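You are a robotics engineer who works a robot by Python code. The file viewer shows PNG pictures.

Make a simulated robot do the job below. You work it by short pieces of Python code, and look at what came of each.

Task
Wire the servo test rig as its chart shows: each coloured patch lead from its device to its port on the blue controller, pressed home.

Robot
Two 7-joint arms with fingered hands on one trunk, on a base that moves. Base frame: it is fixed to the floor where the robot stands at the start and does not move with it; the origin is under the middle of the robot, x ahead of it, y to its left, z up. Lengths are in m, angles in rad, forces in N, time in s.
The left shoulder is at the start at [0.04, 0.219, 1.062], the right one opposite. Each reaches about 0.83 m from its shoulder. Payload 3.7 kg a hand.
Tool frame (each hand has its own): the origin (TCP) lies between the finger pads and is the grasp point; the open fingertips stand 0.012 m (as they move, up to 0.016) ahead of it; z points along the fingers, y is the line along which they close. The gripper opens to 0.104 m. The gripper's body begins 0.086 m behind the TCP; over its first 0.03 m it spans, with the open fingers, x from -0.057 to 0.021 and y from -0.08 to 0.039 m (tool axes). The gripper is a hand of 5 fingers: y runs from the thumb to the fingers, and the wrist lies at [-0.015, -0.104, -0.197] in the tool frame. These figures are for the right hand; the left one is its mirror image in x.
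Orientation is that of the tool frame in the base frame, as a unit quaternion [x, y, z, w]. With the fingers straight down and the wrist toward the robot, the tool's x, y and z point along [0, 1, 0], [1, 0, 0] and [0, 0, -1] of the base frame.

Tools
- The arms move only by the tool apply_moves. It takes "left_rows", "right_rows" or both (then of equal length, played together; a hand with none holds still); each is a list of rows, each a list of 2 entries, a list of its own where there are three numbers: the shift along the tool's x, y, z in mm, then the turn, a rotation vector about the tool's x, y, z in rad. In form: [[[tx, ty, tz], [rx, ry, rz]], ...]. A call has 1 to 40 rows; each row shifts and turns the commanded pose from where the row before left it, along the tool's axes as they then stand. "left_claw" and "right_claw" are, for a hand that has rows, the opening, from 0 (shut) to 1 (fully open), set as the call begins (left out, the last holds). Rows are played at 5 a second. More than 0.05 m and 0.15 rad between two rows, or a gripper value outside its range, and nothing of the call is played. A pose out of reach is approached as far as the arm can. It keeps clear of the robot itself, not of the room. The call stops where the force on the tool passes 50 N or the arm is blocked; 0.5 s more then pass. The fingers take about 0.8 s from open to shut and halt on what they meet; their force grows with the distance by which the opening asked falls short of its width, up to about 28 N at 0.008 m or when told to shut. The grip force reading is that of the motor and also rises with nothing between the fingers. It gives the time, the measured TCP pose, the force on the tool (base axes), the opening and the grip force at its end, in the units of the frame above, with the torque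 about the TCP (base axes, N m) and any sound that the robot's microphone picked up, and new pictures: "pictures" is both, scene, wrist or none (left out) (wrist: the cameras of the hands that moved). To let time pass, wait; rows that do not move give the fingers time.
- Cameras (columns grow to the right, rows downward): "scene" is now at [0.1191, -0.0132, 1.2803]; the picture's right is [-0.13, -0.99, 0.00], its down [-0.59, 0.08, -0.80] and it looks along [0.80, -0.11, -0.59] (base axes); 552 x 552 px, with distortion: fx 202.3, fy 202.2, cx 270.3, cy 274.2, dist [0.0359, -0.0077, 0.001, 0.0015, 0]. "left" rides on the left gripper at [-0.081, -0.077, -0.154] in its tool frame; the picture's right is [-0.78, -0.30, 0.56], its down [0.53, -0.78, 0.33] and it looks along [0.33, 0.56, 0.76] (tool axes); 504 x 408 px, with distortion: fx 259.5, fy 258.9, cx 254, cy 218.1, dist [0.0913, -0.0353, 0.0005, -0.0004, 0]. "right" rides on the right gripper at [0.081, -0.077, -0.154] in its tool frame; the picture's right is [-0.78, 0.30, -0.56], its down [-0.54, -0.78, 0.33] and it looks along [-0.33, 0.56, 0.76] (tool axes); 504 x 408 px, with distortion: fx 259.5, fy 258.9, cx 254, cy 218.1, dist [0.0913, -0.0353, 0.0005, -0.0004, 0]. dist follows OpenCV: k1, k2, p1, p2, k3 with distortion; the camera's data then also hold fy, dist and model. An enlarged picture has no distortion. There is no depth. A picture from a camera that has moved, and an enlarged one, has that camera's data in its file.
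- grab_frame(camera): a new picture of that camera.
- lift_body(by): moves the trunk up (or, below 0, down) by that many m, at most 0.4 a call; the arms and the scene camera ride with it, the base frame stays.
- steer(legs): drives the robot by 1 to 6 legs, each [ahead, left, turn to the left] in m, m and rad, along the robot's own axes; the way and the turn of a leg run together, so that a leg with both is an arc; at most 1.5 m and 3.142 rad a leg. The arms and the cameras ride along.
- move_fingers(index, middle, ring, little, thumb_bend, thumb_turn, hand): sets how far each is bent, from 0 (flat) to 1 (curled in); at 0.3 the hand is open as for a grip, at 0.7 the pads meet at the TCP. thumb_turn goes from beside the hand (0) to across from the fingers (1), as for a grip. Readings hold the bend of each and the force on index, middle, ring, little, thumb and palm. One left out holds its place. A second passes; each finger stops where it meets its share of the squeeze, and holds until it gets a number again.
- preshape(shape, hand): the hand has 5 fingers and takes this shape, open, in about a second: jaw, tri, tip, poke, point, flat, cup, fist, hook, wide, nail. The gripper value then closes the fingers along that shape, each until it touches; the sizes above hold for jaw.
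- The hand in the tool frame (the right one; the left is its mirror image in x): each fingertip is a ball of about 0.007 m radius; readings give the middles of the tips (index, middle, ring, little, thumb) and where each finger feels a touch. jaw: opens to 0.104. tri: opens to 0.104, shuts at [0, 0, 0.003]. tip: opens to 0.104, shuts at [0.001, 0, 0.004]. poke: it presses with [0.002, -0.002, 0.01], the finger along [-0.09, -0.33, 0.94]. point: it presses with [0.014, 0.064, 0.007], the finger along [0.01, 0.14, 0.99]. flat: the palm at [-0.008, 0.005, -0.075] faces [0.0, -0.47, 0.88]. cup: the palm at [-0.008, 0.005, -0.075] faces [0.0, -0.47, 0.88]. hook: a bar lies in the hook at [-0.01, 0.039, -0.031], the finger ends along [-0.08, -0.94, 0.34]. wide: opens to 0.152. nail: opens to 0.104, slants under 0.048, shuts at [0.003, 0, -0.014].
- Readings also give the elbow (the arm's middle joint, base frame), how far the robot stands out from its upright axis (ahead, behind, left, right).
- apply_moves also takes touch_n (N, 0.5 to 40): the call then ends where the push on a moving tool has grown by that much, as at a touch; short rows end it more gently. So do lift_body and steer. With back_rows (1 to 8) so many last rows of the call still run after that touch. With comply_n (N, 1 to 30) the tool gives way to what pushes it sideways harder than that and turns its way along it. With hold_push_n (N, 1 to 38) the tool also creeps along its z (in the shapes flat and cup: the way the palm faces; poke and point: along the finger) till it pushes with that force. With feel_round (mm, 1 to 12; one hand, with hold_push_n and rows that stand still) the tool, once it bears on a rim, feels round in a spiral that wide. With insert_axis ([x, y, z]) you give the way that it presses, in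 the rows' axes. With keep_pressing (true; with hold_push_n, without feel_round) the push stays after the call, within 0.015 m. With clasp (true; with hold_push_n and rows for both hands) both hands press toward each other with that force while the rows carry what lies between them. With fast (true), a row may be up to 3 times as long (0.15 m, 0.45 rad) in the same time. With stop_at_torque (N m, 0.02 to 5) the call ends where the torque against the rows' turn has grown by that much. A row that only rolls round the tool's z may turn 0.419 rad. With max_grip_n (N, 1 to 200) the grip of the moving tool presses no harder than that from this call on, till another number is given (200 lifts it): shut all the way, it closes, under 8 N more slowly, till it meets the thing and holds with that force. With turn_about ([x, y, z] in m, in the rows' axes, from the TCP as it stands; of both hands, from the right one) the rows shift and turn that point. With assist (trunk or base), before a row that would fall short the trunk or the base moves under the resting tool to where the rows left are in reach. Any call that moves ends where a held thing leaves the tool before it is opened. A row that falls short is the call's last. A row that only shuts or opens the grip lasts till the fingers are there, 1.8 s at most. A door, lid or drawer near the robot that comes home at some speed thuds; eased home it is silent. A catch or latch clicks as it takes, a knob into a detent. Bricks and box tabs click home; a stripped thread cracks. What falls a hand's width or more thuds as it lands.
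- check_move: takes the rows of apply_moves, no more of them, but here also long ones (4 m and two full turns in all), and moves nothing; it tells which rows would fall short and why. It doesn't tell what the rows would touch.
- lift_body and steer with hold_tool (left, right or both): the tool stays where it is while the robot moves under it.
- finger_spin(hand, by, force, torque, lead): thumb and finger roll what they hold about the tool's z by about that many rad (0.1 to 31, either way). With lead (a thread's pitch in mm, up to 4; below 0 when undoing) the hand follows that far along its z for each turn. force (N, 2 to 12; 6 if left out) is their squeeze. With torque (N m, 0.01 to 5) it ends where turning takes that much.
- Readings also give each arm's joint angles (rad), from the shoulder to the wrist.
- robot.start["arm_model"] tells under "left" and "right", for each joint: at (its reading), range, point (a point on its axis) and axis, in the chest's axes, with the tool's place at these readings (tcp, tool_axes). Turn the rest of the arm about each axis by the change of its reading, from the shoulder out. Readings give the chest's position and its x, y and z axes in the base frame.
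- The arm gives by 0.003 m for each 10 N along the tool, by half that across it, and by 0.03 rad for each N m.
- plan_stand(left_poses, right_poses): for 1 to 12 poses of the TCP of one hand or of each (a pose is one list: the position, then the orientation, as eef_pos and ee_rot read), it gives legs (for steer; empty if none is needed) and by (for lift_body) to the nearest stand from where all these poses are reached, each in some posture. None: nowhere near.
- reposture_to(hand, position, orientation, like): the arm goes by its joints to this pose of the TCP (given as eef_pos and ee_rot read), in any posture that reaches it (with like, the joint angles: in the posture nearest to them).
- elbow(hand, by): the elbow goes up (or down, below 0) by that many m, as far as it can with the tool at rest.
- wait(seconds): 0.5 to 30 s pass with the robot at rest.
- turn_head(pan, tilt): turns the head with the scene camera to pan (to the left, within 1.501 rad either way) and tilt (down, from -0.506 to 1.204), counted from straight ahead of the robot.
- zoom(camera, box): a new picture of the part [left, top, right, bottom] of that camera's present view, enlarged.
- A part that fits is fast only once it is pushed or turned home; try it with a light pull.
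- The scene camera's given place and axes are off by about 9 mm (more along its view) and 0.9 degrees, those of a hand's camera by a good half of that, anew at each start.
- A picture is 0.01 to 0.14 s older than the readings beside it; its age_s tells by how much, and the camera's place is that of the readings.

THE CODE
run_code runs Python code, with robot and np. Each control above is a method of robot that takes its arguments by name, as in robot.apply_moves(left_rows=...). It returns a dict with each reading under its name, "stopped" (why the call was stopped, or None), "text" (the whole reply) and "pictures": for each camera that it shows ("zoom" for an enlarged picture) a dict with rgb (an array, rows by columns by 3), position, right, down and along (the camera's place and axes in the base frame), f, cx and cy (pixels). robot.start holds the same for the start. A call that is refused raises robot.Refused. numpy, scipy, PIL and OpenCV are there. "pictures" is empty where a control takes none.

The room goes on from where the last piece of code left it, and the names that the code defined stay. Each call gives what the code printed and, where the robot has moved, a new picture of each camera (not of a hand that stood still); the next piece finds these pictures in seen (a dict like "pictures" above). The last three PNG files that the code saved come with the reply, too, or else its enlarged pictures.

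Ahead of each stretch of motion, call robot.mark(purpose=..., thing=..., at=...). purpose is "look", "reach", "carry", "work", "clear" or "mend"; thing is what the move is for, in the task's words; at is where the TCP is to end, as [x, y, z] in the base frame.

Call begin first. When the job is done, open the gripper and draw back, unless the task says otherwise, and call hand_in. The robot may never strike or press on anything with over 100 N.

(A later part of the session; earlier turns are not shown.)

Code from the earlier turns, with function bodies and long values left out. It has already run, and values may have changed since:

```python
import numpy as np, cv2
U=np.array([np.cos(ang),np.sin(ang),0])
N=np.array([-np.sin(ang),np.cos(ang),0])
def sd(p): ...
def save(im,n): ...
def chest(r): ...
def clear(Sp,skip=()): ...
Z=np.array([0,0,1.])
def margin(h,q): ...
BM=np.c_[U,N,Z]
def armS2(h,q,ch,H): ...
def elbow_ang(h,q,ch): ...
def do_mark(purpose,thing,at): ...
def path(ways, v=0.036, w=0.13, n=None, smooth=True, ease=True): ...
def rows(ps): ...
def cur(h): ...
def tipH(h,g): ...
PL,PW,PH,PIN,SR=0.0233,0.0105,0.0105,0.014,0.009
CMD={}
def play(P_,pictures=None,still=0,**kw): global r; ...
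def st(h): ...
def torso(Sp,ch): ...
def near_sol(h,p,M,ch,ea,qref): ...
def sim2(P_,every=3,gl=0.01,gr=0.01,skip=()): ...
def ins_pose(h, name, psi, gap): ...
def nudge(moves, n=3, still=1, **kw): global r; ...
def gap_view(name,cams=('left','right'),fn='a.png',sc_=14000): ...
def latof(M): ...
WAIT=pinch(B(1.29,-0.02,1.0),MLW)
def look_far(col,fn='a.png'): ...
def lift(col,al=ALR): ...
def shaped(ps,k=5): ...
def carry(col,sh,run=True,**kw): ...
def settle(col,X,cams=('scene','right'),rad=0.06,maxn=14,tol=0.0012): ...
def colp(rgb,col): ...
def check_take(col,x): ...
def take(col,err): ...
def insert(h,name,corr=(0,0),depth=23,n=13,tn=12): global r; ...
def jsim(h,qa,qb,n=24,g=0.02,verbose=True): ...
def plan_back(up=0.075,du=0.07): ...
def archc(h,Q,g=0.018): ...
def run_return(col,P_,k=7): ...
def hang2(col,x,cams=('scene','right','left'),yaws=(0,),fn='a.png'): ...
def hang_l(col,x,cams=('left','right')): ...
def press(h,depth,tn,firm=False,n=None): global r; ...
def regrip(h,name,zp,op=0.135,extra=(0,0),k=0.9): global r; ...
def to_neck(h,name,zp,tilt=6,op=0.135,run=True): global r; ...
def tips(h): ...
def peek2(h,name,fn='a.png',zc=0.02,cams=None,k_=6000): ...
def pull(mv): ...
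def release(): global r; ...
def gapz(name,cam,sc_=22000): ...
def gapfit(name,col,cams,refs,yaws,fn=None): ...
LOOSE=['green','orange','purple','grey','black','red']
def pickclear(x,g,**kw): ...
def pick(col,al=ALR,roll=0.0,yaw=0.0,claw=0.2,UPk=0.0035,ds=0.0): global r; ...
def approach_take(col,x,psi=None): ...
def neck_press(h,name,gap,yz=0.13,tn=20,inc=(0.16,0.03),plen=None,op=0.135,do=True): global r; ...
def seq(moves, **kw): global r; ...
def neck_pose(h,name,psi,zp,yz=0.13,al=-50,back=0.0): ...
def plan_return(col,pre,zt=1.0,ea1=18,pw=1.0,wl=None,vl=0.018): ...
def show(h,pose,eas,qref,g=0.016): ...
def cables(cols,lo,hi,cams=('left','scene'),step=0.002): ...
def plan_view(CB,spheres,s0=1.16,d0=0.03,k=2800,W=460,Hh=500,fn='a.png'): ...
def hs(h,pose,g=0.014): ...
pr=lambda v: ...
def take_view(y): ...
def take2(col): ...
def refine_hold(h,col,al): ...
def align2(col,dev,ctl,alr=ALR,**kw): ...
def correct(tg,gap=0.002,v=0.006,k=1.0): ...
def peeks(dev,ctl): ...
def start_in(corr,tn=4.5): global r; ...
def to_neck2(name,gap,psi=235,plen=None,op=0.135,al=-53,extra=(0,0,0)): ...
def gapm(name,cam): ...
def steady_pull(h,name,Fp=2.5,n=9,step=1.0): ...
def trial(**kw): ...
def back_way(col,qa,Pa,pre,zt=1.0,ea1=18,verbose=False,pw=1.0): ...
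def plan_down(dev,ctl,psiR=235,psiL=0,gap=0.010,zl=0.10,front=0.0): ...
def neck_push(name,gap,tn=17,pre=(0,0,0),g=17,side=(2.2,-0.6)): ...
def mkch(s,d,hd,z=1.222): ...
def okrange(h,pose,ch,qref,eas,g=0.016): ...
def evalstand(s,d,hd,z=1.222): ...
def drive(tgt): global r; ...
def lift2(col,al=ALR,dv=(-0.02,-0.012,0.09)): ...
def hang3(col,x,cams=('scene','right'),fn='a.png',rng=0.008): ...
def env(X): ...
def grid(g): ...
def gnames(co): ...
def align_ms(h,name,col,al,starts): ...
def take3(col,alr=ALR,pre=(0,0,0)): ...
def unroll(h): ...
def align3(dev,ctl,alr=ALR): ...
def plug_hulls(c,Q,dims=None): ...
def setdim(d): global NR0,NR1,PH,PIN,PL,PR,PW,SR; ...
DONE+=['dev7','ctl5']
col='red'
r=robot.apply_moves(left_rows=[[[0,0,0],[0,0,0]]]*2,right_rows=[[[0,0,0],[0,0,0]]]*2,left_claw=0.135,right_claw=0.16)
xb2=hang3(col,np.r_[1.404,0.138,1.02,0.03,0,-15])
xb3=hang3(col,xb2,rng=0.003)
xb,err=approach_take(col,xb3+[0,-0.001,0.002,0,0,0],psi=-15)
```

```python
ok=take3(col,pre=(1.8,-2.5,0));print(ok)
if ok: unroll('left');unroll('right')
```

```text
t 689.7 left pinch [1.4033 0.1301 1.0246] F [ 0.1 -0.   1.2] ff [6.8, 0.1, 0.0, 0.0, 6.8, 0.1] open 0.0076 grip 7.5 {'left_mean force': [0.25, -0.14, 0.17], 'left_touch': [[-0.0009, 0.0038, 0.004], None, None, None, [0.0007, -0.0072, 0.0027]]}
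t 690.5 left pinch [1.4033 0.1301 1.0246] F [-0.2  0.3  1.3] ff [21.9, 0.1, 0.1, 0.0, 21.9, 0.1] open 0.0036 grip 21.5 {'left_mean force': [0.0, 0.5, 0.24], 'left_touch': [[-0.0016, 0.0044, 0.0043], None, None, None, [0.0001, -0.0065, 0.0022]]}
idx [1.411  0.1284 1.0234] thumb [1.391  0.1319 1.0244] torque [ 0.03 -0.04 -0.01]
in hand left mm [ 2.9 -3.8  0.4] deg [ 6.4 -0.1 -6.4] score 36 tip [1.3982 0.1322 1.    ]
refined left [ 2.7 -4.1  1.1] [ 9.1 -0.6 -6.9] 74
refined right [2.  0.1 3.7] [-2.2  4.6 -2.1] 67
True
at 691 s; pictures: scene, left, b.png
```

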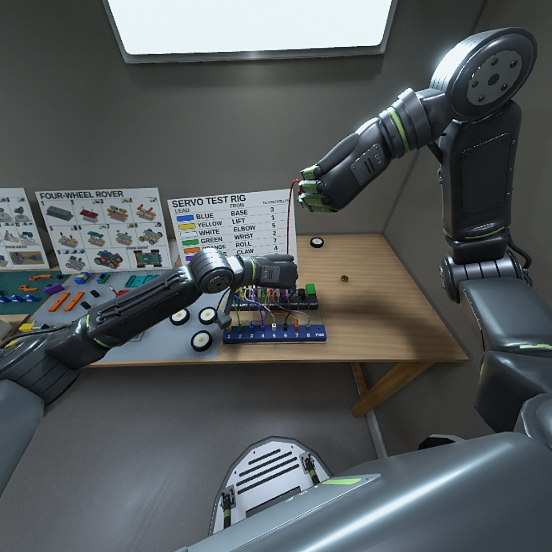

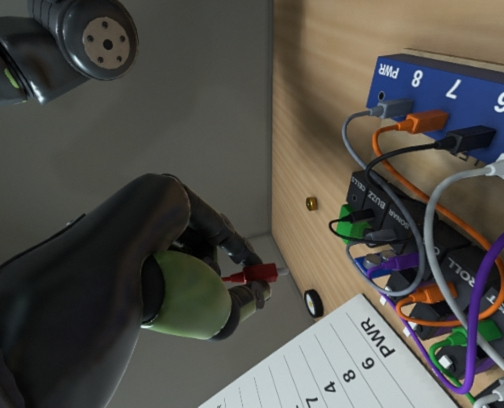

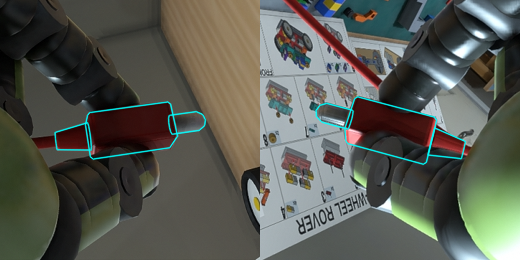

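```python
LOOSE.remove('red') if 'red' in LOOSE else None
for psiL in(0,5,10):
    p,M=ins_pose('left','ctl8',psiL,-PIN);H=tipH('left',0.008);print('L',psiL,clear(np.c_[H[:,:3]@M.T+p,H[:,3]]))
    H=tipH('left',0.0145);print('  open',clear(np.c_[H[:,:3]@M.T+p,H[:,3]]))
for psiR in(225,235,245,255):
    p,M=ins_pose('right','dev8',psiR,0.005-PIN);H=tipH('right',0.008);print('R',psiR,clear(np.c_[H[:,:3]@M.T+p,H[:,3]]))
P_=plan_down('dev8','ctl8',psiR=235,psiL=5,gap=0.007)
```

```text
L 0 {'table': (0.037, 0), 'ctl': (0.0067, 0), 'plugs': (0.0021, 3)}
  open {'table': (0.0362, 0), 'ctl': (0.0059, 0), 'plugs': (-0.0003, 3)}
L 5 {'table': (0.037, 0), 'ctl': (0.0067, 0), 'plugs': (0.004, 3)}
  open {'table': (0.0362, 0), 'ctl': (0.0059, 0), 'plugs': (0.0017, 2)}
L 10 {'table': (0.037, 0), 'ctl': (0.0067, 0), 'plugs': (0.006, 3)}
  open {'table': (0.0362, 0), 'ctl': (0.0059, 0), 'plugs': (0.0034, 2)}
R 225 {'table': (0.0408, 0), 'ctl': (0.0484, 20), 'dev': (0.0105, 0), 'servo': (0.0097, 0), 'plugs': (0.0163, 12)}
R 235 {'table': (0.0408, 0), 'dev': (0.0105, 0), 'servo': (0.0073, 1), 'plugs': (0.0178, 12)}
R 245 {'table': (0.0408, 0), 'dev': (0.0105, 0), 'servo': (0.0043, 2), 'plugs': (0.0193, 12)}
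R 255 {'table': (0.0408, 0), 'dev': (0.0105, 0), 'servo': (0.0018, 2), 'plugs': (0.0207, 12)}
left 17 rows; end q [ 0.7  -0.02 -1.44  1.77  0.04 -0.9  -0.27] elbow 45 min|q6| 0.71 {'torso': (0.006, 56, 17), 'plugs': (0.0077, 2, 17), 'ctl': (0.0235, 0, 17)}
right 17 rows; end q [ 0.23  0.69  0.03  1.5   1.8  -1.58 -2.52] elbow 42 min|q6| 1.58 {'margin': (0.28, 0, 0), 'plugs': (0.0188, 12, 17), 'dev': (0.0218, 0, 17), 'servo': (0.0123, 0, 17)}
between arms (0.032, 52, 22, 16)
span [0.22, 0.2, 0.17, 0.15, 0.14, 0.14, 0.12, 0.11, 0.11] every row is in reach
at 691 s; pictures: scene
```

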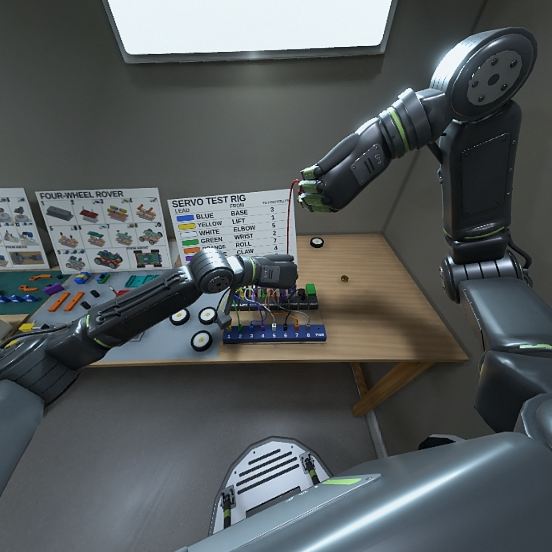

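```python
ch=chest(r);Hl=tipH('left',0.008)
for psiL in(5,10):
  pe,Me=ins_pose('left','ctl8',psiL,-PIN)
  for ea in(40,45,50,55,60,65,70):
    try:
        q=near_sol('left',pe,Me,ch,ea,np.array([0.7,-0.02,-1.44,1.77,0.04,-0.9,-0.27]));Sp=armS2('left',q,ch,Hl)[0];t_=torso(Sp[np.r_[:56,59:72]],ch)
        print(psiL,ea,np.round(q,2),round(t_.min(),3),t_.argmin(),round(margin('left',q),2),round(elbow_ang('left',q,ch)))
    except Exception as e: print(ea,e)
print(r['left_joint angles'],elbow_ang('left',np.array(r['left_joint angles']),ch),sd(np.array(r['left_elbow'])))
print([j['range'] for j in robot.start['arm_model']['left']['joints']] if 'joints' in robot.start['arm_model']['left'] else robot.start['arm_model']['left'].keys())
```

```text
5 40 [ 0.62 -0.02 -1.39  1.73  0.01 -0.85 -0.34] 0.001 56 0.38 40
5 45 [ 0.68 -0.01 -1.45  1.73  0.01 -0.85 -0.25] 0.006 56 0.39 45
5 50 [ 0.75 -0.01 -1.51  1.73  0.   -0.85 -0.16] 0.011 56 0.4 50
5 55 [ 0.81 -0.   -1.57  1.73 -0.01 -0.85 -0.07] 0.017 56 0.4 55
5 60 [ 0.87 -0.01 -1.63  1.73 -0.01 -0.85  0.02] 0.021 56 0.4 60
5 65 [ 0.94 -0.01 -1.69  1.73 -0.02 -0.85  0.12] 0.026 56 0.39 65
5 70 [ 1.   -0.02 -1.75  1.73 -0.02 -0.85  0.21] 0.03 56 0.38 70
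10 40 [ 0.62 -0.05 -1.43  1.72 -0.1  -0.93 -0.22] -0.005 56 0.35 40
10 45 [ 0.68 -0.04 -1.48  1.72 -0.09 -0.93 -0.13] 0.0 56 0.36 45
10 50 [ 0.75 -0.04 -1.54  1.72 -0.09 -0.94 -0.05] 0.006 56 0.36 50
10 55 [ 0.81 -0.04 -1.6   1.72 -0.08 -0.94  0.04] 0.011 56 0.36 55
10 60 [ 0.87 -0.04 -1.66  1.72 -0.08 -0.95  0.12] 0.016 56 0.36 60
10 65 [ 0.94 -0.05 -1.71  1.72 -0.07 -0.95  0.21] 0.02 56 0.35 65
10 70 [ 1.   -0.06 -1.77  1.72 -0.07 -0.96  0.29] 0.024 56 0.34 70
[1.15, 0.25, -1.29, 1.744, 1.101, -0.712, -1.016] 66.35509025476094 [ 1.0111 -0.1352  1.0983]
dict_keys(['at', 'range', 'point', 'axis', 'slides', 'tcp', 'tool_axes'])
at 691 s; pictures: none, as the robot has not moved
```

```python
P_=plan_down('dev8','ctl8',psiR=233,psiL=6,gap=0.007)
Pe={h:ps+[(ps[-1][0]-0.03*Z,ps[-1][1])] for h,ps in P_.items()}
c=robot.check_move(left_rows=rows(Pe['left']),right_rows=rows(Pe['right']));print(c['text'][:700])
```

```text
left 17 rows; end q [ 0.7  -0.02 -1.44  1.77  0.02 -0.91 -0.25] elbow 45 min|q6| 0.71 {'torso': (0.005, 56, 16), 'plugs': (0.0079, 2, 17), 'ctl': (0.0235, 0, 17)}
right 17 rows; end q [ 0.21  0.68  0.05  1.53  1.79 -1.55 -2.49] elbow 42 min|q6| 1.55 {'margin': (0.28, 0, 0), 'plugs': (0.0184, 12, 17), 'dev': (0.0218, 0, 17), 'servo': (0.0125, 0, 17)}
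between arms (0.029, 52, 22, 17)
span [0.22, 0.2, 0.17, 0.15, 0.14, 0.14, 0.12, 0.11, 0.11] every row is in reach
every row is in reach
left fingertips at the last pose, as now bent (base frame): [[1.464, -0.581, 0.882], [1.428, -0.607, 0.928], [1.426, -0.599, 0.943], [1.427, -0.596, 0.956], [1.446, -0.571, 0.882]]
right fingertips at the last pose, as now bent (base frame): [[1.512, -0.497, 0.879], [1.537, -0.54, 0.921], [1.539, -0.536, 0.938], [1.539, -0.533, 0.951], [1.532, -0.493, 0.878]]
at 691 s; pictures: scene
```

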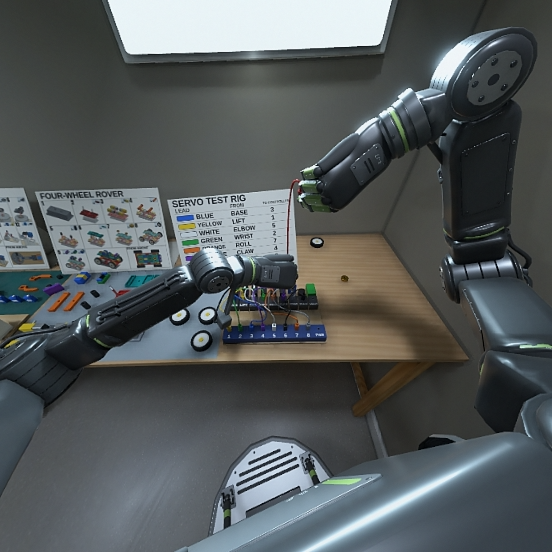

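```python
P_=plan_down('dev8','ctl8',psiR=235,psiL=5,gap=0.007)
do_mark('carry','red lead',P_['right'][-1][0])
play(P_,still=1);st('left');st('right');print(r.get('heard'))
q=np.array(r['left_joint angles']);print(q,elbow_ang('left',q,chest(r)))
align3('dev8','ctl8')
```

```text
left 17 rows; end q [ 0.7  -0.02 -1.44  1.77  0.04 -0.9  -0.27] elbow 45 min|q6| 0.71 {'torso': (0.006, 56, 17), 'plugs': (0.0077, 2, 17), 'ctl': (0.0235, 0, 17)}
right 17 rows; end q [ 0.23  0.69  0.03  1.5   1.8  -1.58 -2.52] elbow 42 min|q6| 1.58 {'margin': (0.28, 0, 0), 'plugs': (0.0188, 12, 17), 'dev': (0.0218, 0, 17), 'servo': (0.0123, 0, 17)}
between arms (0.032, 52, 22, 16)
span [0.22, 0.2, 0.17, 0.15, 0.14, 0.14, 0.12, 0.11, 0.11] every row is in reach
t 694.5 left pinch [1.4993 0.0544 0.913 ] F [-0.9 -0.6 -0.5] ff [21.3, 0.1, 0.0, 0.0, 21.3, 0.0] open 0.0033 grip 22.2 {'left_touch': [[-0.001, 0.0035, 0.0041], None, None, None, [-0.0004, -0.0074, 0.003]]}
t 694.5 right pinch [1.4998 0.1595 0.9094] F [ 0.4  0.3 -0.1] ff [10.1, 0.1, 0.0, 0.0, 10.0, 0.0] open 0.0069 grip 11.1 {'right_touch': [[0.0006, 0.0066, 0.0036], None, None, None, [0.0008, -0.0053, 0.0033]]}
None
[ 0.833 -0.005 -1.543  1.775  0.042 -0.897 -0.099] 55.07105815606393
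left ctl8 [('left', [-0.3, -1.1], 0.83), ('right', [-0.2, -1.0], 0.71)] hand mm [ 4.8 -3.1  2.3] deg [-0.1 -0.4 -5.2] sc 80 | tip-socket mm [ 1.8 -0.5  6.1] axis [ 0.032 -0.005]
right dev8 [('right', [0.1, -0.9], 0.93), ('left', [0.0, -1.1], 0.94)] hand mm [2.1 0.1 4.2] deg [-2.2  2.7 -1.3] sc 49 | tip-socket mm [-0.8  1.6  6.2] axis [-0.032  0.01 ]
at 695 s; pictures: scene, right, left, a.png, b.png
```

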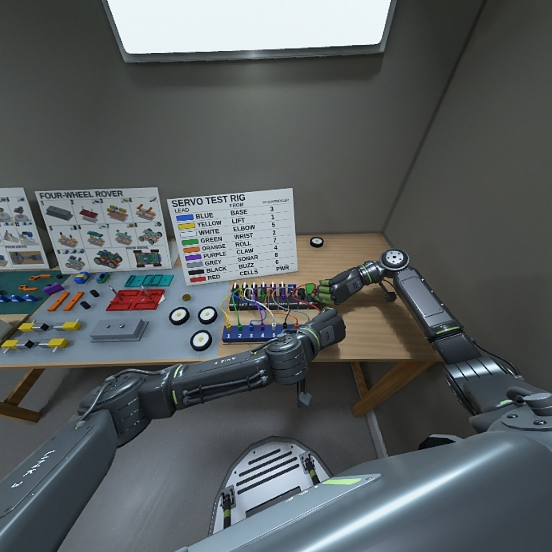

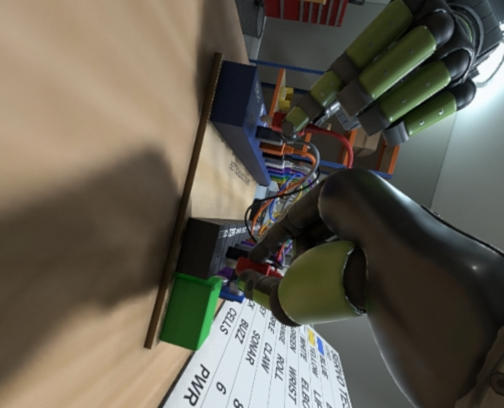

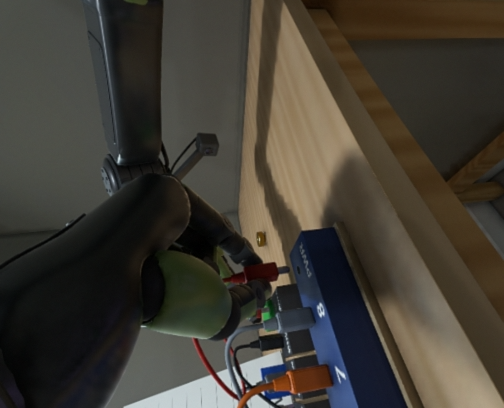

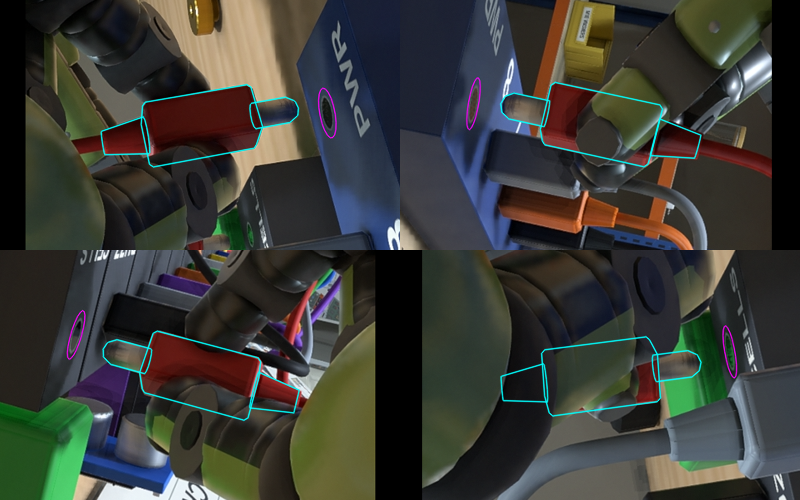

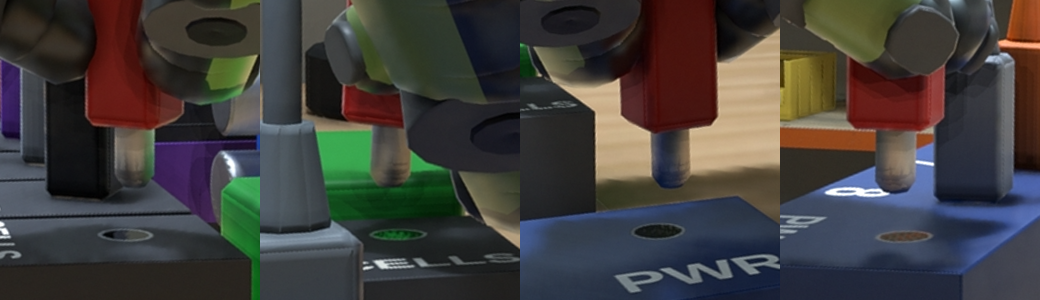

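```python
correct({'left':('ctl8',5),'right':('dev8',235)},gap=0.002,k=0.7)
st('left');st('right')
align3('dev8','ctl8')
```

```text
left clear at depth {'ctl': (0.0098, 0), 'plugs': (0.0026, 3)}
right clear at depth {'dev': (0.0068, 0), 'servo': (0.0065, 2), 'plugs': (0.0185, 12)}
t 695.3 left pinch [1.4989 0.0545 0.9088] F [-0.6  1.1  0.3] ff [20.8, 0.0, 0.1, 0.0, 20.9, 0.0] open 0.0033 grip 22.0 {'left_touch': [[-0.0014, 0.0038, 0.0037], None, None, None, [-0.0014, -0.0076, 0.0025]]}
t 695.3 right pinch [1.5    0.1559 0.9045] F [-0.6  0.3 -0.5] ff [10.1, 0.0, 0.0, 0.0, 10.0, 0.0] open 0.0069 grip 11.3 {'right_touch': [[0.0007, 0.0064, 0.0044], None, None, None, [0.0009, -0.005, 0.0026]]}
left ctl8 [('left', [-0.6, -0.2], 0.62), ('right', [-0.9, -0.0], 0.67)] hand mm [ 4.3 -3.2  2.1] deg [-0.2 -0.6 -3.1] sc 80 | tip-socket mm [ 1.5 -0.   2.4] axis [0.047 0.002]
right dev8 [('right', [-0.6, -0.0], 0.81), ('left', [-0.5, -0.1], 0.58)] hand mm [ 1.2 -1.8  4.1] deg [-1.7 -0.2  0.1] sc 50 | tip-socket mm [-0.  -0.5  2. ] axis [-0.067  0.009]
at 695 s; pictures: scene, right, left, a.png, b.png
```

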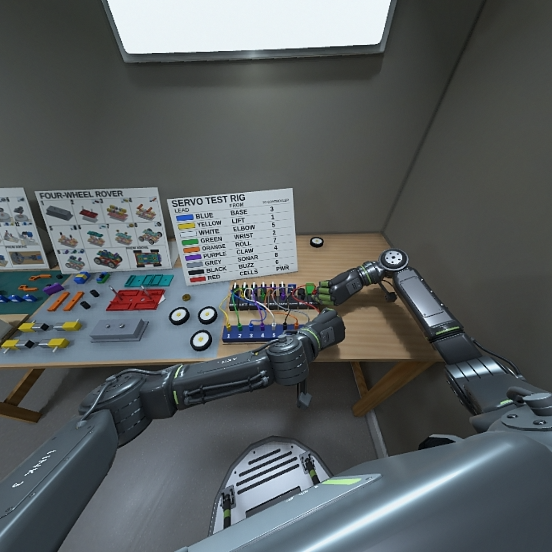

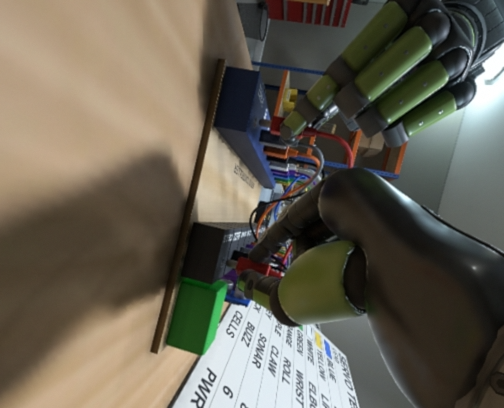

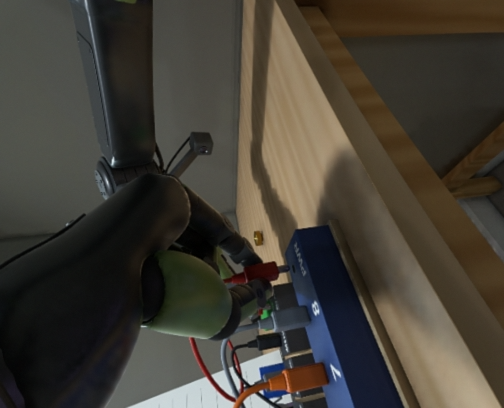

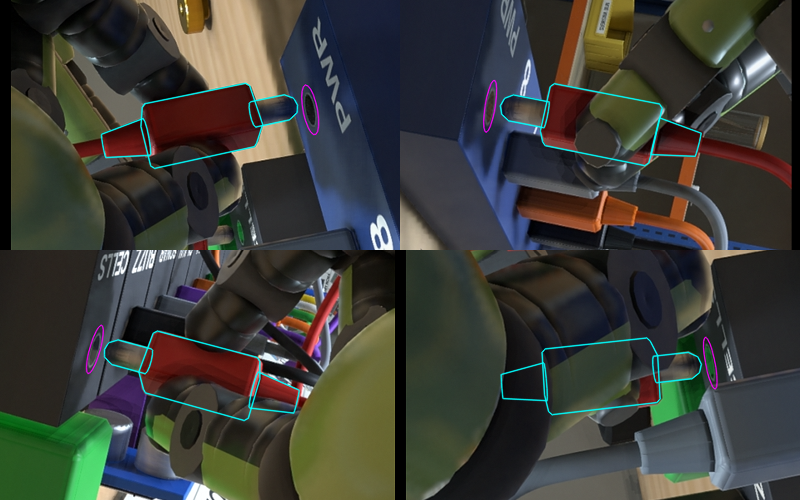

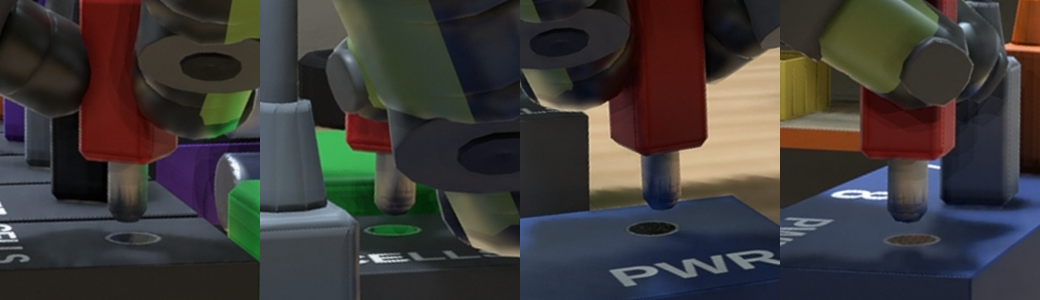

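```python
start_in({'left':(-1.3,0.0,2.4+6.5),'right':(0.0,0.7,2.2+6.5)})
peeks('dev8','ctl8')
save(np.hstack([gap_view('dev8',('right','left'),None),gap_view('ctl8',('left','right'),None)]),'a.png')
```

```text
stopped stopped in row 5 (left hand): the force  None
t 697.2 left pinch [1.4958 0.0534 0.9024] F [1.3 1.8 2.4] ff [21.3, 0.1, 0.1, 0.0, 20.6, 0.0] open 0.0033 grip 21.7 {'left_touch': [[-0.0003, 0.0035, 0.0037], None, None, None, [-0.0014, -0.0066, 0.0029]]}
idx [1.5037 0.0536 0.9024] thumb [1.4838 0.0521 0.8998] torque [0.02 0.   0.  ]
t 697.2 right pinch [1.4994 0.1574 0.8986] F [1.1 0.2 1.3] ff [22.2, 0.0, 0.0, 0.0, 22.7, 0.0] open 0.0064 grip 22.2 {'right_touch': [[0.0008, 0.0056, 0.0036], None, None, None, [0.0006, -0.0052, 0.0025]]}
idx [1.4936 0.1492 0.8975] thumb [1.5048 0.1643 0.8988] torque [ 0.   -0.02 -0.03]
at 697 s; pictures: scene, right, left, b.png, a.png
```

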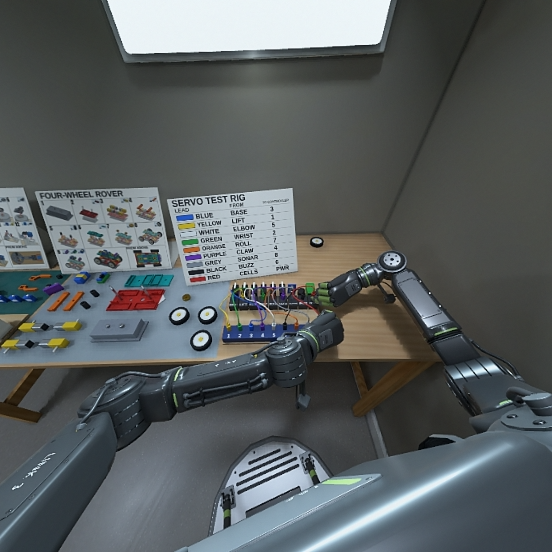

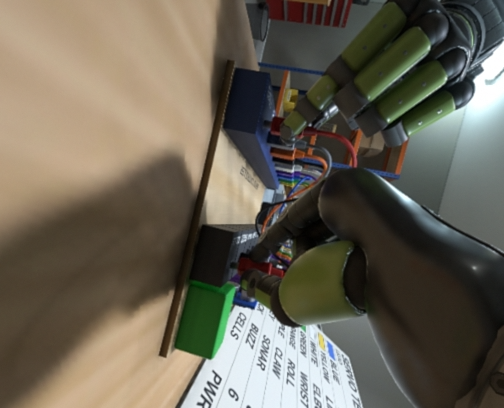

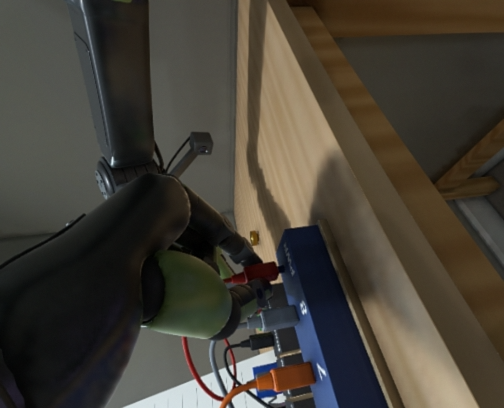

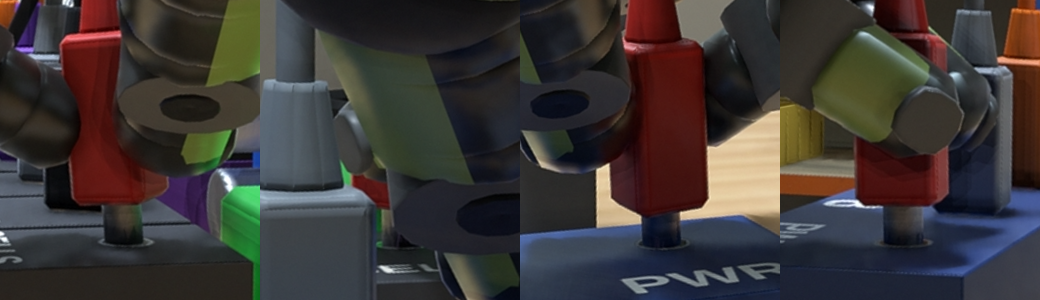

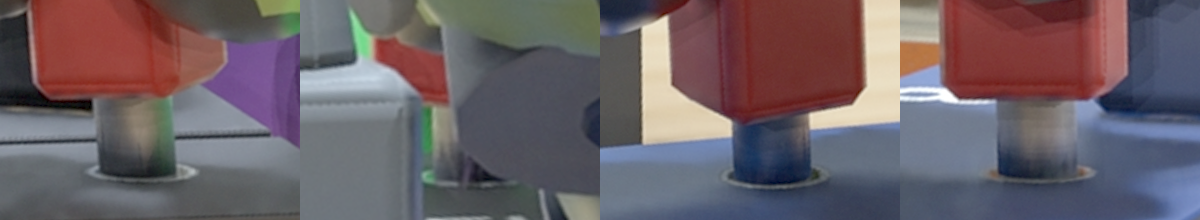

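```python
press('left',22,15);tips('left');st('right')
save(np.hstack([peek2('left','ctl8',None)]),'a.png')
save(np.hstack([gapz('ctl8','left'),gapz('ctl8','right')]),'b.png')
```

```text
stopped stopped in row 10 (left hand): the force heard snap
t 699.7 left pinch [1.4991 0.054  0.8934] F [ 0.7 -0.3  3.7] ff [22.2, 0.1, 0.0, 0.0, 22.0, 0.1] open 0.0033 grip 22.3 {'left_touch': [[-0.0007, 0.0038, 0.0033], None, None, None, [0.0022, -0.0073, 0.0028]], 'heard': 'snap'}
idx [1.5072 0.0542 0.8924] thumb [1.4876 0.054  0.8944] torque [-0.01 -0.06  0.03]
t 699.7 right pinch [1.5008 0.1569 0.8991] F [ 0.9 -0.   0.7] ff [9.5, 0.0, 0.0, 0.0, 10.3, 0.0] open 0.0064 grip 10.7 {'right_touch': [[0.0008, 0.0059, 0.0042], None, None, None, [0.0009, -0.0048, 0.0028]], 'heard': 'snap'}
at 700 s; pictures: scene, left, a.png, b.png
```

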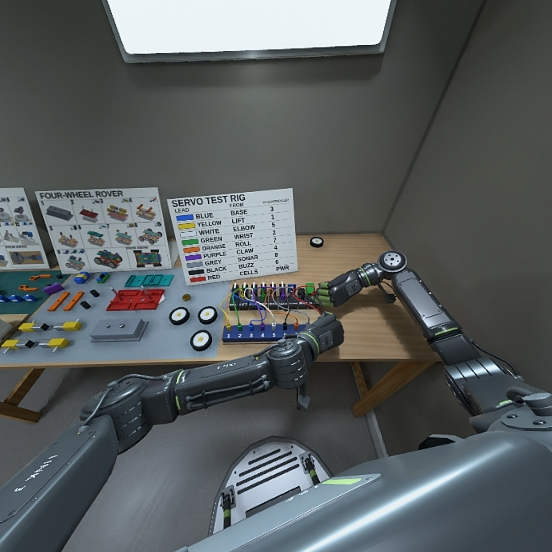

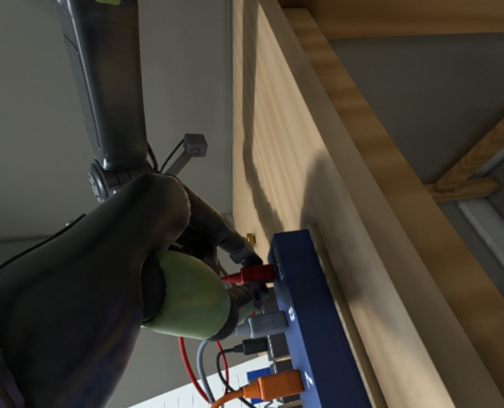

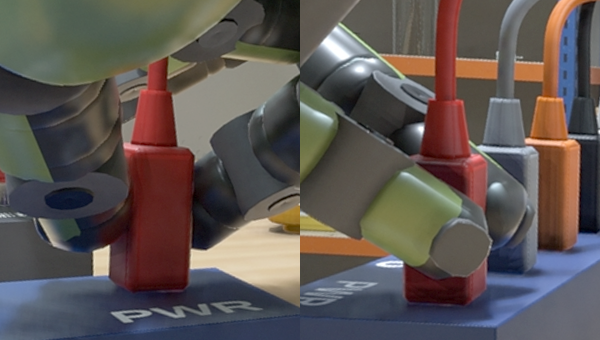

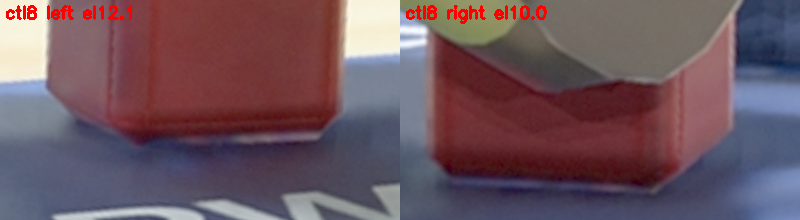

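```python
do_mark('work','red lead',cur('right')[0]-0.006*Z)
nudge({'right':[0.3,0.3,-12.5]},n=6,still=0,touch_n=13);print('heard',r.get('heard'));st('right');tips('right')
save(np.hstack([peek2('right','dev8',None)]),'a.png')
save(np.hstack([gapz('dev8','right'),gapz('dev8','left')]),'b.png')
```

```text
STOPPED stopped in row 6 (right hand): the force on the tool changed by as much as was asked; the commanded 
heard None
t 701.6 right pinch [1.5024 0.1577 0.897 ] F [-0.2 -0.1  3.5] ff [21.9, 0.1, 0.0, 0.0, 21.9, 0.1] open 0.0054 grip 23.9 {'right_touch': [[0.0006, 0.0073, 0.0036], None, None, None, [0.0007, -0.0043, 0.0029]]}
idx [1.4967 0.1495 0.8959] thumb [1.5078 0.1655 0.8968] torque [ 0.03 -0.    0.02]
at 702 s; pictures: scene, a.png, b.png
```

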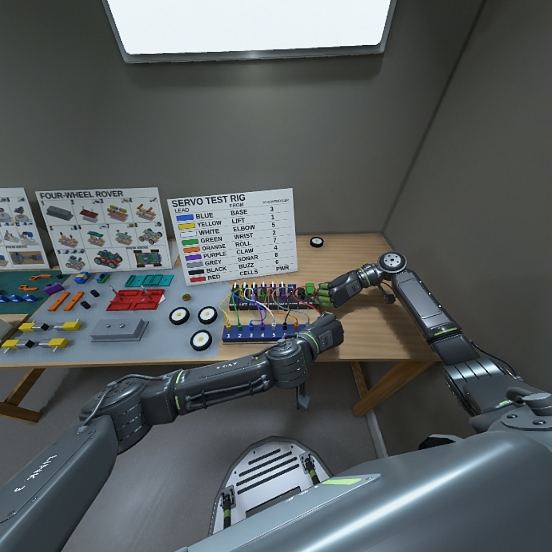

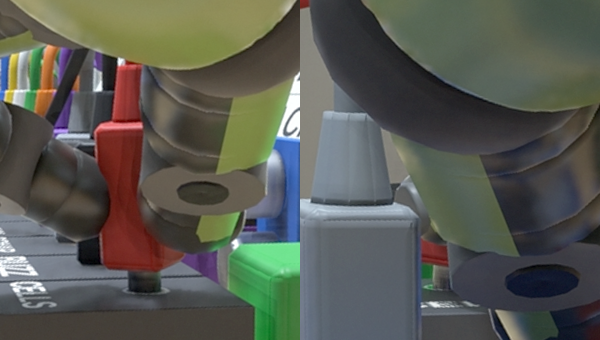

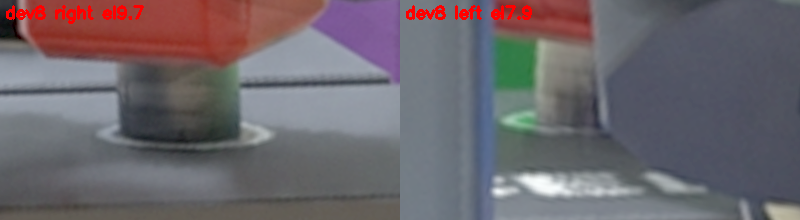

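```python
nudge({'right':[-3.0,0.7,0.0]},n=2,still=1);st('right');tips('right')
save(np.hstack([peek2('right','dev8',None)]),'a.png')
save(np.hstack([gapz('dev8','right'),gapz('dev8','left')]),'b.png')
```

```text
t 702.4 right pinch [1.4998 0.1574 0.8971] F [3.5 0.1 5.2] ff [21.8, 0.1, 0.1, 0.0, 24.6, 0.0] open 0.0054 grip 23.7 {'right_touch': [[0.0007, 0.006, 0.0047], None, None, None, [0.0003, -0.0046, 0.0027]]}
idx [1.4939 0.1492 0.8961] thumb [1.5052 0.1652 0.8969] torque [ 0.04 -0.02  0.01]
at 702 s; pictures: scene, a.png, b.png
```

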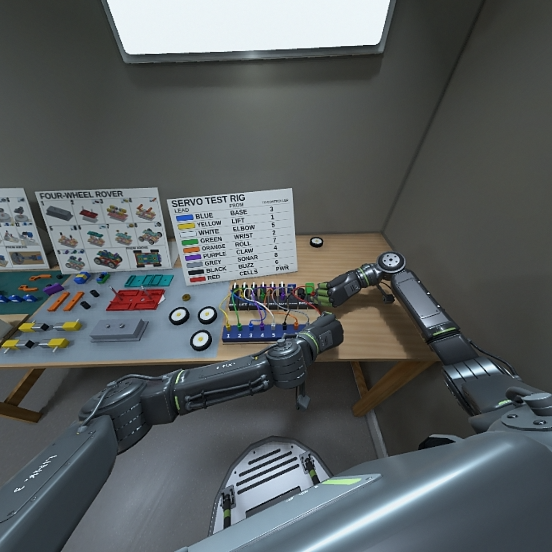

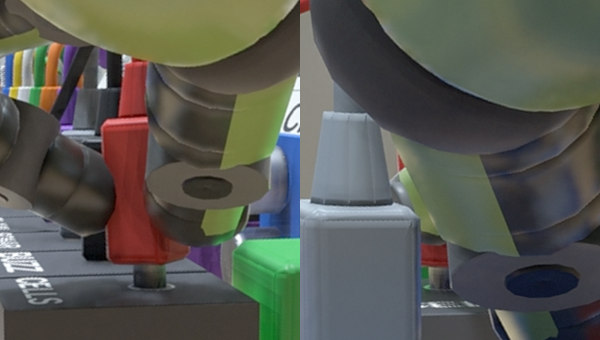

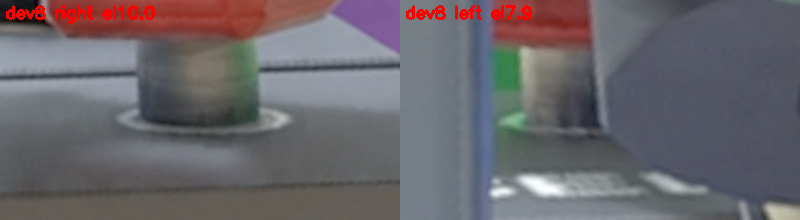

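```python
nudge({'right':[-0.5,0.3,-18.0]},n=8,still=0,touch_n=16);print('heard',r.get('heard'));st('right');tips('right')
save(np.hstack([peek2('right','dev8',None)]),'a.png')
save(np.hstack([gapz('dev8','right'),gapz('dev8','left')]),'b.png')
```

```text
heard snap
t 704.4 right pinch [1.5013 0.1593 0.8876] F [ 7.  -0.6 18.6] ff [24.7, 0.1, 0.0, 0.1, 27.8, 0.0] open 0.0056 grip 24.0 {'right_touch': [[0.0005, 0.0069, 0.0032], None, None, None, [-0.0033, -0.0047, 0.002]], 'heard': 'snap'}
idx [1.4938 0.1497 0.8861] thumb [1.5053 0.1667 0.8911] torque [-0.07  0.11 -0.12]
at 704 s; pictures: scene, right, a.png, b.png
```

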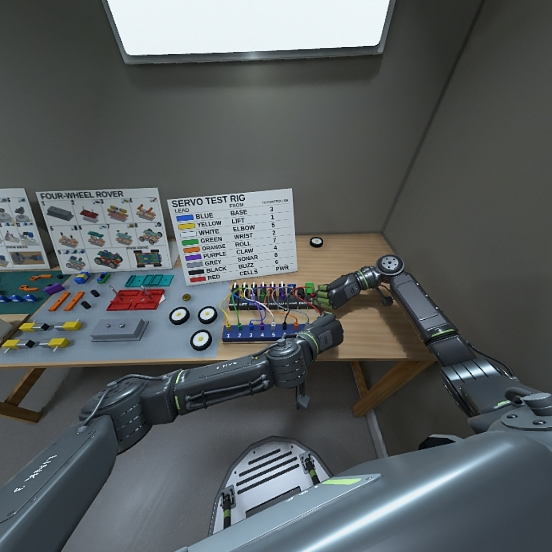

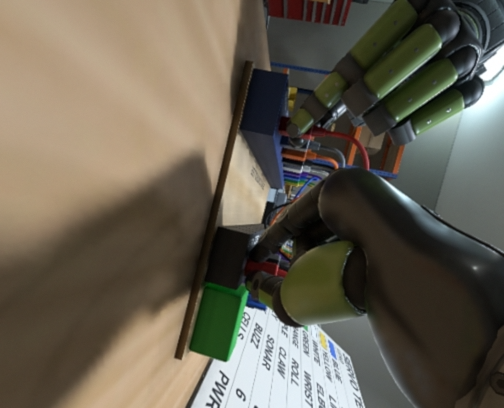

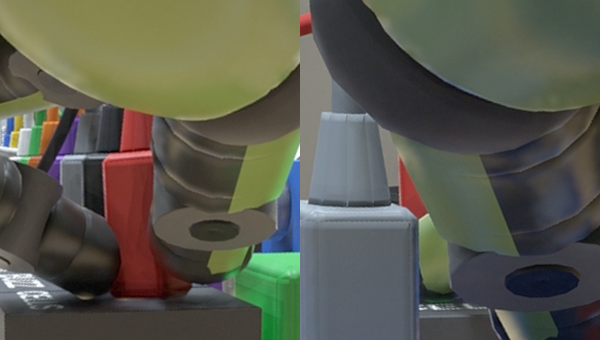

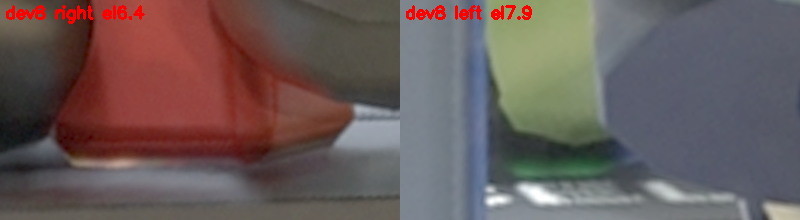

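```python
do_mark('clear','red lead',cur('right')[0]+0.002*Z)
nudge({'right':[1.6,-0.2,6.0]},n=2,still=1);print('heard',r.get('heard'));st('right');tips('right');st('left')
save(np.hstack([gapz('dev8','right'),gapz('ctl8','left')]),'b.png')
```

```text
heard None
t 705.1 right pinch [1.5008 0.1578 0.889 ] F [ 3.8 -0.8 10.2] ff [23.7, 0.1, 0.0, 0.0, 26.0, 0.1] open 0.0055 grip 23.8 {'right_touch': [[0.001, 0.0072, 0.0039], None, None, None, [-0.0025, -0.0039, 0.0015]]}
idx [1.4933 0.1483 0.8875] thumb [1.5044 0.1654 0.8917] torque [-0.02  0.05 -0.09]
t 705.1 left pinch [1.4989 0.0538 0.8937] F [ 2.3 -0.8  0. ] ff [22.9, 0.0, 0.0, 0.0, 20.8, 0.0] open 0.0029 grip 21.8 {'left_touch': [[-0.001, 0.0037, 0.0045], None, None, None, [0.0022, -0.0076, 0.0023]]}
at 705 s; pictures: scene, b.png
```

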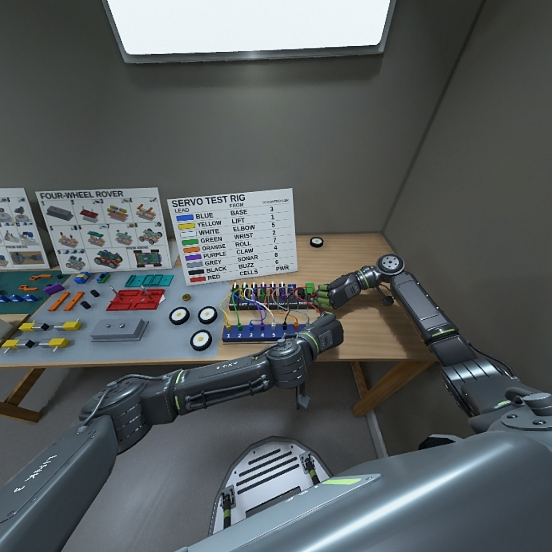

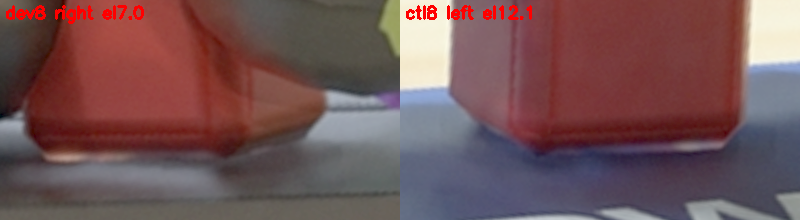

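```python
seq({'left':[[0,0,0]]*3,'right':[[0.8,-0.3,3.5],[0.5,-0.3,2.0],[0,0,0]]},left_claw=0.125,right_claw=0.135);print('heard',r.get('heard'));st('right');tips('right');st('left');tips('left')
save(np.hstack([peek2('right','dev8',None,cams=('right',)),peek2('left','ctl8',None)]),'a.png')
save(np.hstack([gapz('dev8','right'),gapz('ctl8','left')]),'b.png')
```

```text
heard None
t 706.2 right pinch [1.5012 0.1562 0.8888] F [0.1 0.8 0.1] ff [0.0, 0.1, 0.0, 0.0, 0.2, 0.0] open 0.0121 grip 0.1 {}
idx [1.4925 0.1444 0.8878] thumb [1.5076 0.1675 0.8915] torque [-0.02  0.02  0.  ]
t 706.2 left pinch [1.4977 0.0535 0.8931] F [ 0.1 -0.9  0.8] ff [0.0, 0.0, 0.0, 0.0, 0.8, 0.0] open 0.0139 grip 0.1 {'left_touch': [None, None, None, None, [0.0053, -0.0265, -0.0074]]}
idx [1.5096 0.0543 0.8923] thumb [1.4825 0.0528 0.8937] torque [ 0.01 -0.02  0.03]
at 706 s; pictures: scene, right, left, a.png, b.png
```

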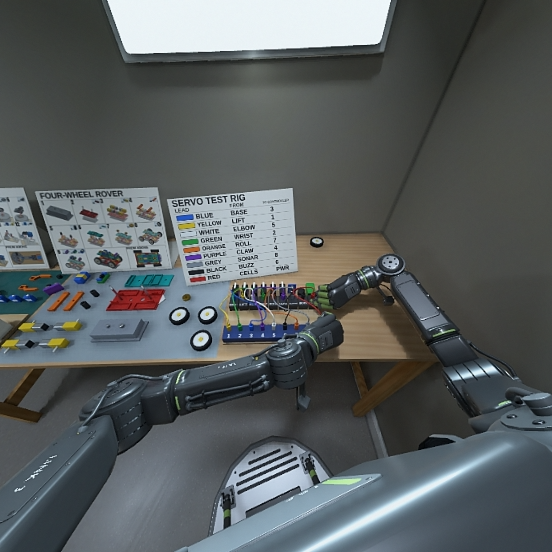

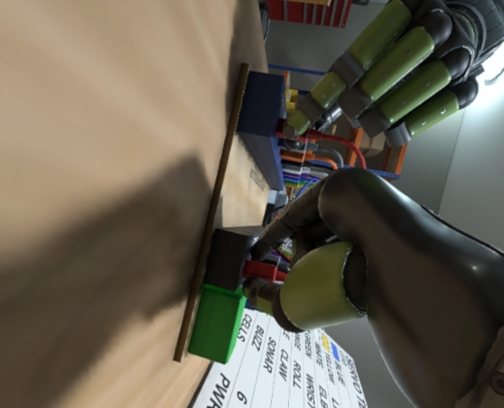

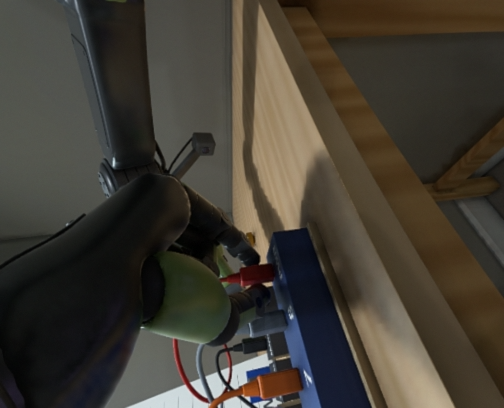

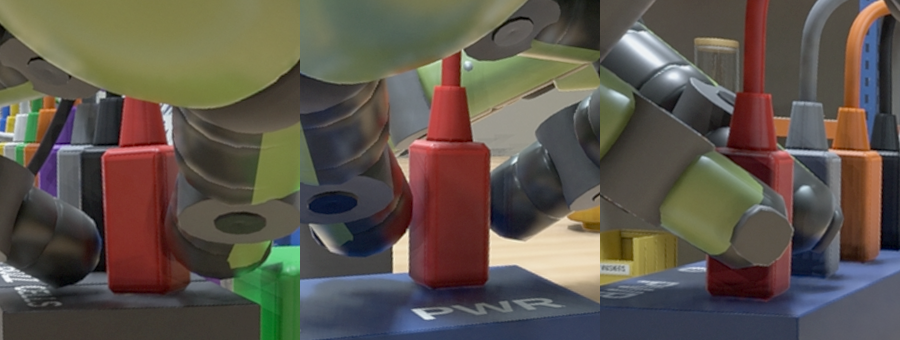

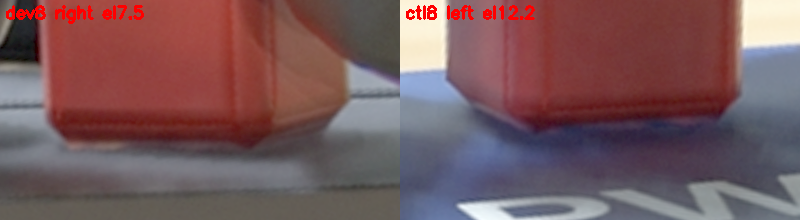

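```python
DONE+=['dev8','ctl8'];CMD.clear()
pl,Ml=cur('left');pr_,Mr=cur('right');l=latof(Mr);print(BM.T@l,BM.T@latof(Ml))
wl=[(pl,Ml)]+[(pl+BM@np.array(o)/1000,Ml) for o in((2.5,-12,4),(2.0,-26,10),(-22,-42,42))]+[(WAIT[0]-0.015*N,WAIT[1])]
wr=[(pr_,Mr),(pr_+0.012*l+0.004*Z,Mr),(pr_+0.026*l+0.012*Z,Mr),(pr_+0.04*l+0.025*U+0.04*Z,Mr),(pr_+0.04*l+0.07*U+0.10*Z,Mr)]
a=path({'left':wl[:3],'right':wr[:3]},v=0.008,ease=False);b=path({'left':wl[2:],'right':wr[2:]},v=0.024,w=0.08)
P_={h:a[h]+b[h][1:] for h in a};K=len(a['left'])-1;print(K,len(P_['left']))
Q=sim2(P_,gl=0.013,gr=0.014)
sim2({h:ps[2:] for h,ps in P_.items()},gl=0.013,gr=0.014) if False else None
print(robot.check_move(left_rows=rows(P_['left']),right_rows=rows(P_['right']))['text'].split('\n')[0])
for i in range(0,9):
    o=[]
    for h,g in(('left',0.013),('right',0.014)):
        p,M=P_[h][i];H=tipH(h,g);o.append({k:v for k,v in clear(np.c_[H[:,:3]@M.T+p,H[:,3]]).items() if v[0]<0.02})
    print(i,o)
```

```text
[ 0.8316 -0.5554  0.    ] [-0.006 -1.     0.   ]
4 18
left 17 rows; end q [ 1.05  0.73 -1.43  2.49  0.48 -0.94 -0.29] elbow 74 min|q6| 0.86 {'table': (0.0348, 0, 0), 'ctl': (0.0045, 0, 0), 'plugs': (-0.0029, 0, 0), 'torso': (0.014, 47, 8), 'margin': (0.02, 0, 16), 'err': (-0.0065, 0, 17)}
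right 17 rows; end q [ 0.13  0.91  0.28  1.54  2.01 -1.76 -2.44] elbow 47 min|q6| 1.57 {'table': (0.0313, 0, 0), 'ctl': (0.0399, 18, 2), 'dev': (0.001, 0, 0), 'servo': (0.0045, 1, 0), 'plugs': (0.0009, 0, 0), 'margin': (0.25, 0, 17), 'wall': (0.0251, 61, 17)}
between arms (0.033, 52, 22, 0)
every row is in reach
0 [{'ctl': (0.0045, 0), 'plugs': (-0.0029, 0)}, {'dev': (0.001, 0), 'servo': (0.0045, 1), 'plugs': (0.0009, 0)}]
1 [{'ctl': (0.0065, 0), 'plugs': (-0.0028, 0)}, {'dev': (0.0031, 0), 'servo': (0.0092, 0), 'plugs': (0.0051, 0)}]
2 [{'ctl': (0.0089, 0), 'plugs': (0.0015, 0)}, {'dev': (0.0066, 12), 'servo': (0.0139, 0), 'plugs': (0.0104, 0)}]
3 [{'ctl': (0.0115, 0), 'plugs': (0.0073, 0)}, {'dev': (0.01, 12), 'servo': (0.0192, 0), 'plugs': (0.0159, 0)}]
4 [{'ctl': (0.0145, 0), 'plugs': (0.0134, 0)}, {'dev': (0.014, 12)}]
5 [{'plugs': (0.0168, 12)}, {'dev': (0.0163, 12)}]
6 [{}, {}]
7 [{}, {}]
8 [{}, {}]
at 706 s; pictures: scene
```

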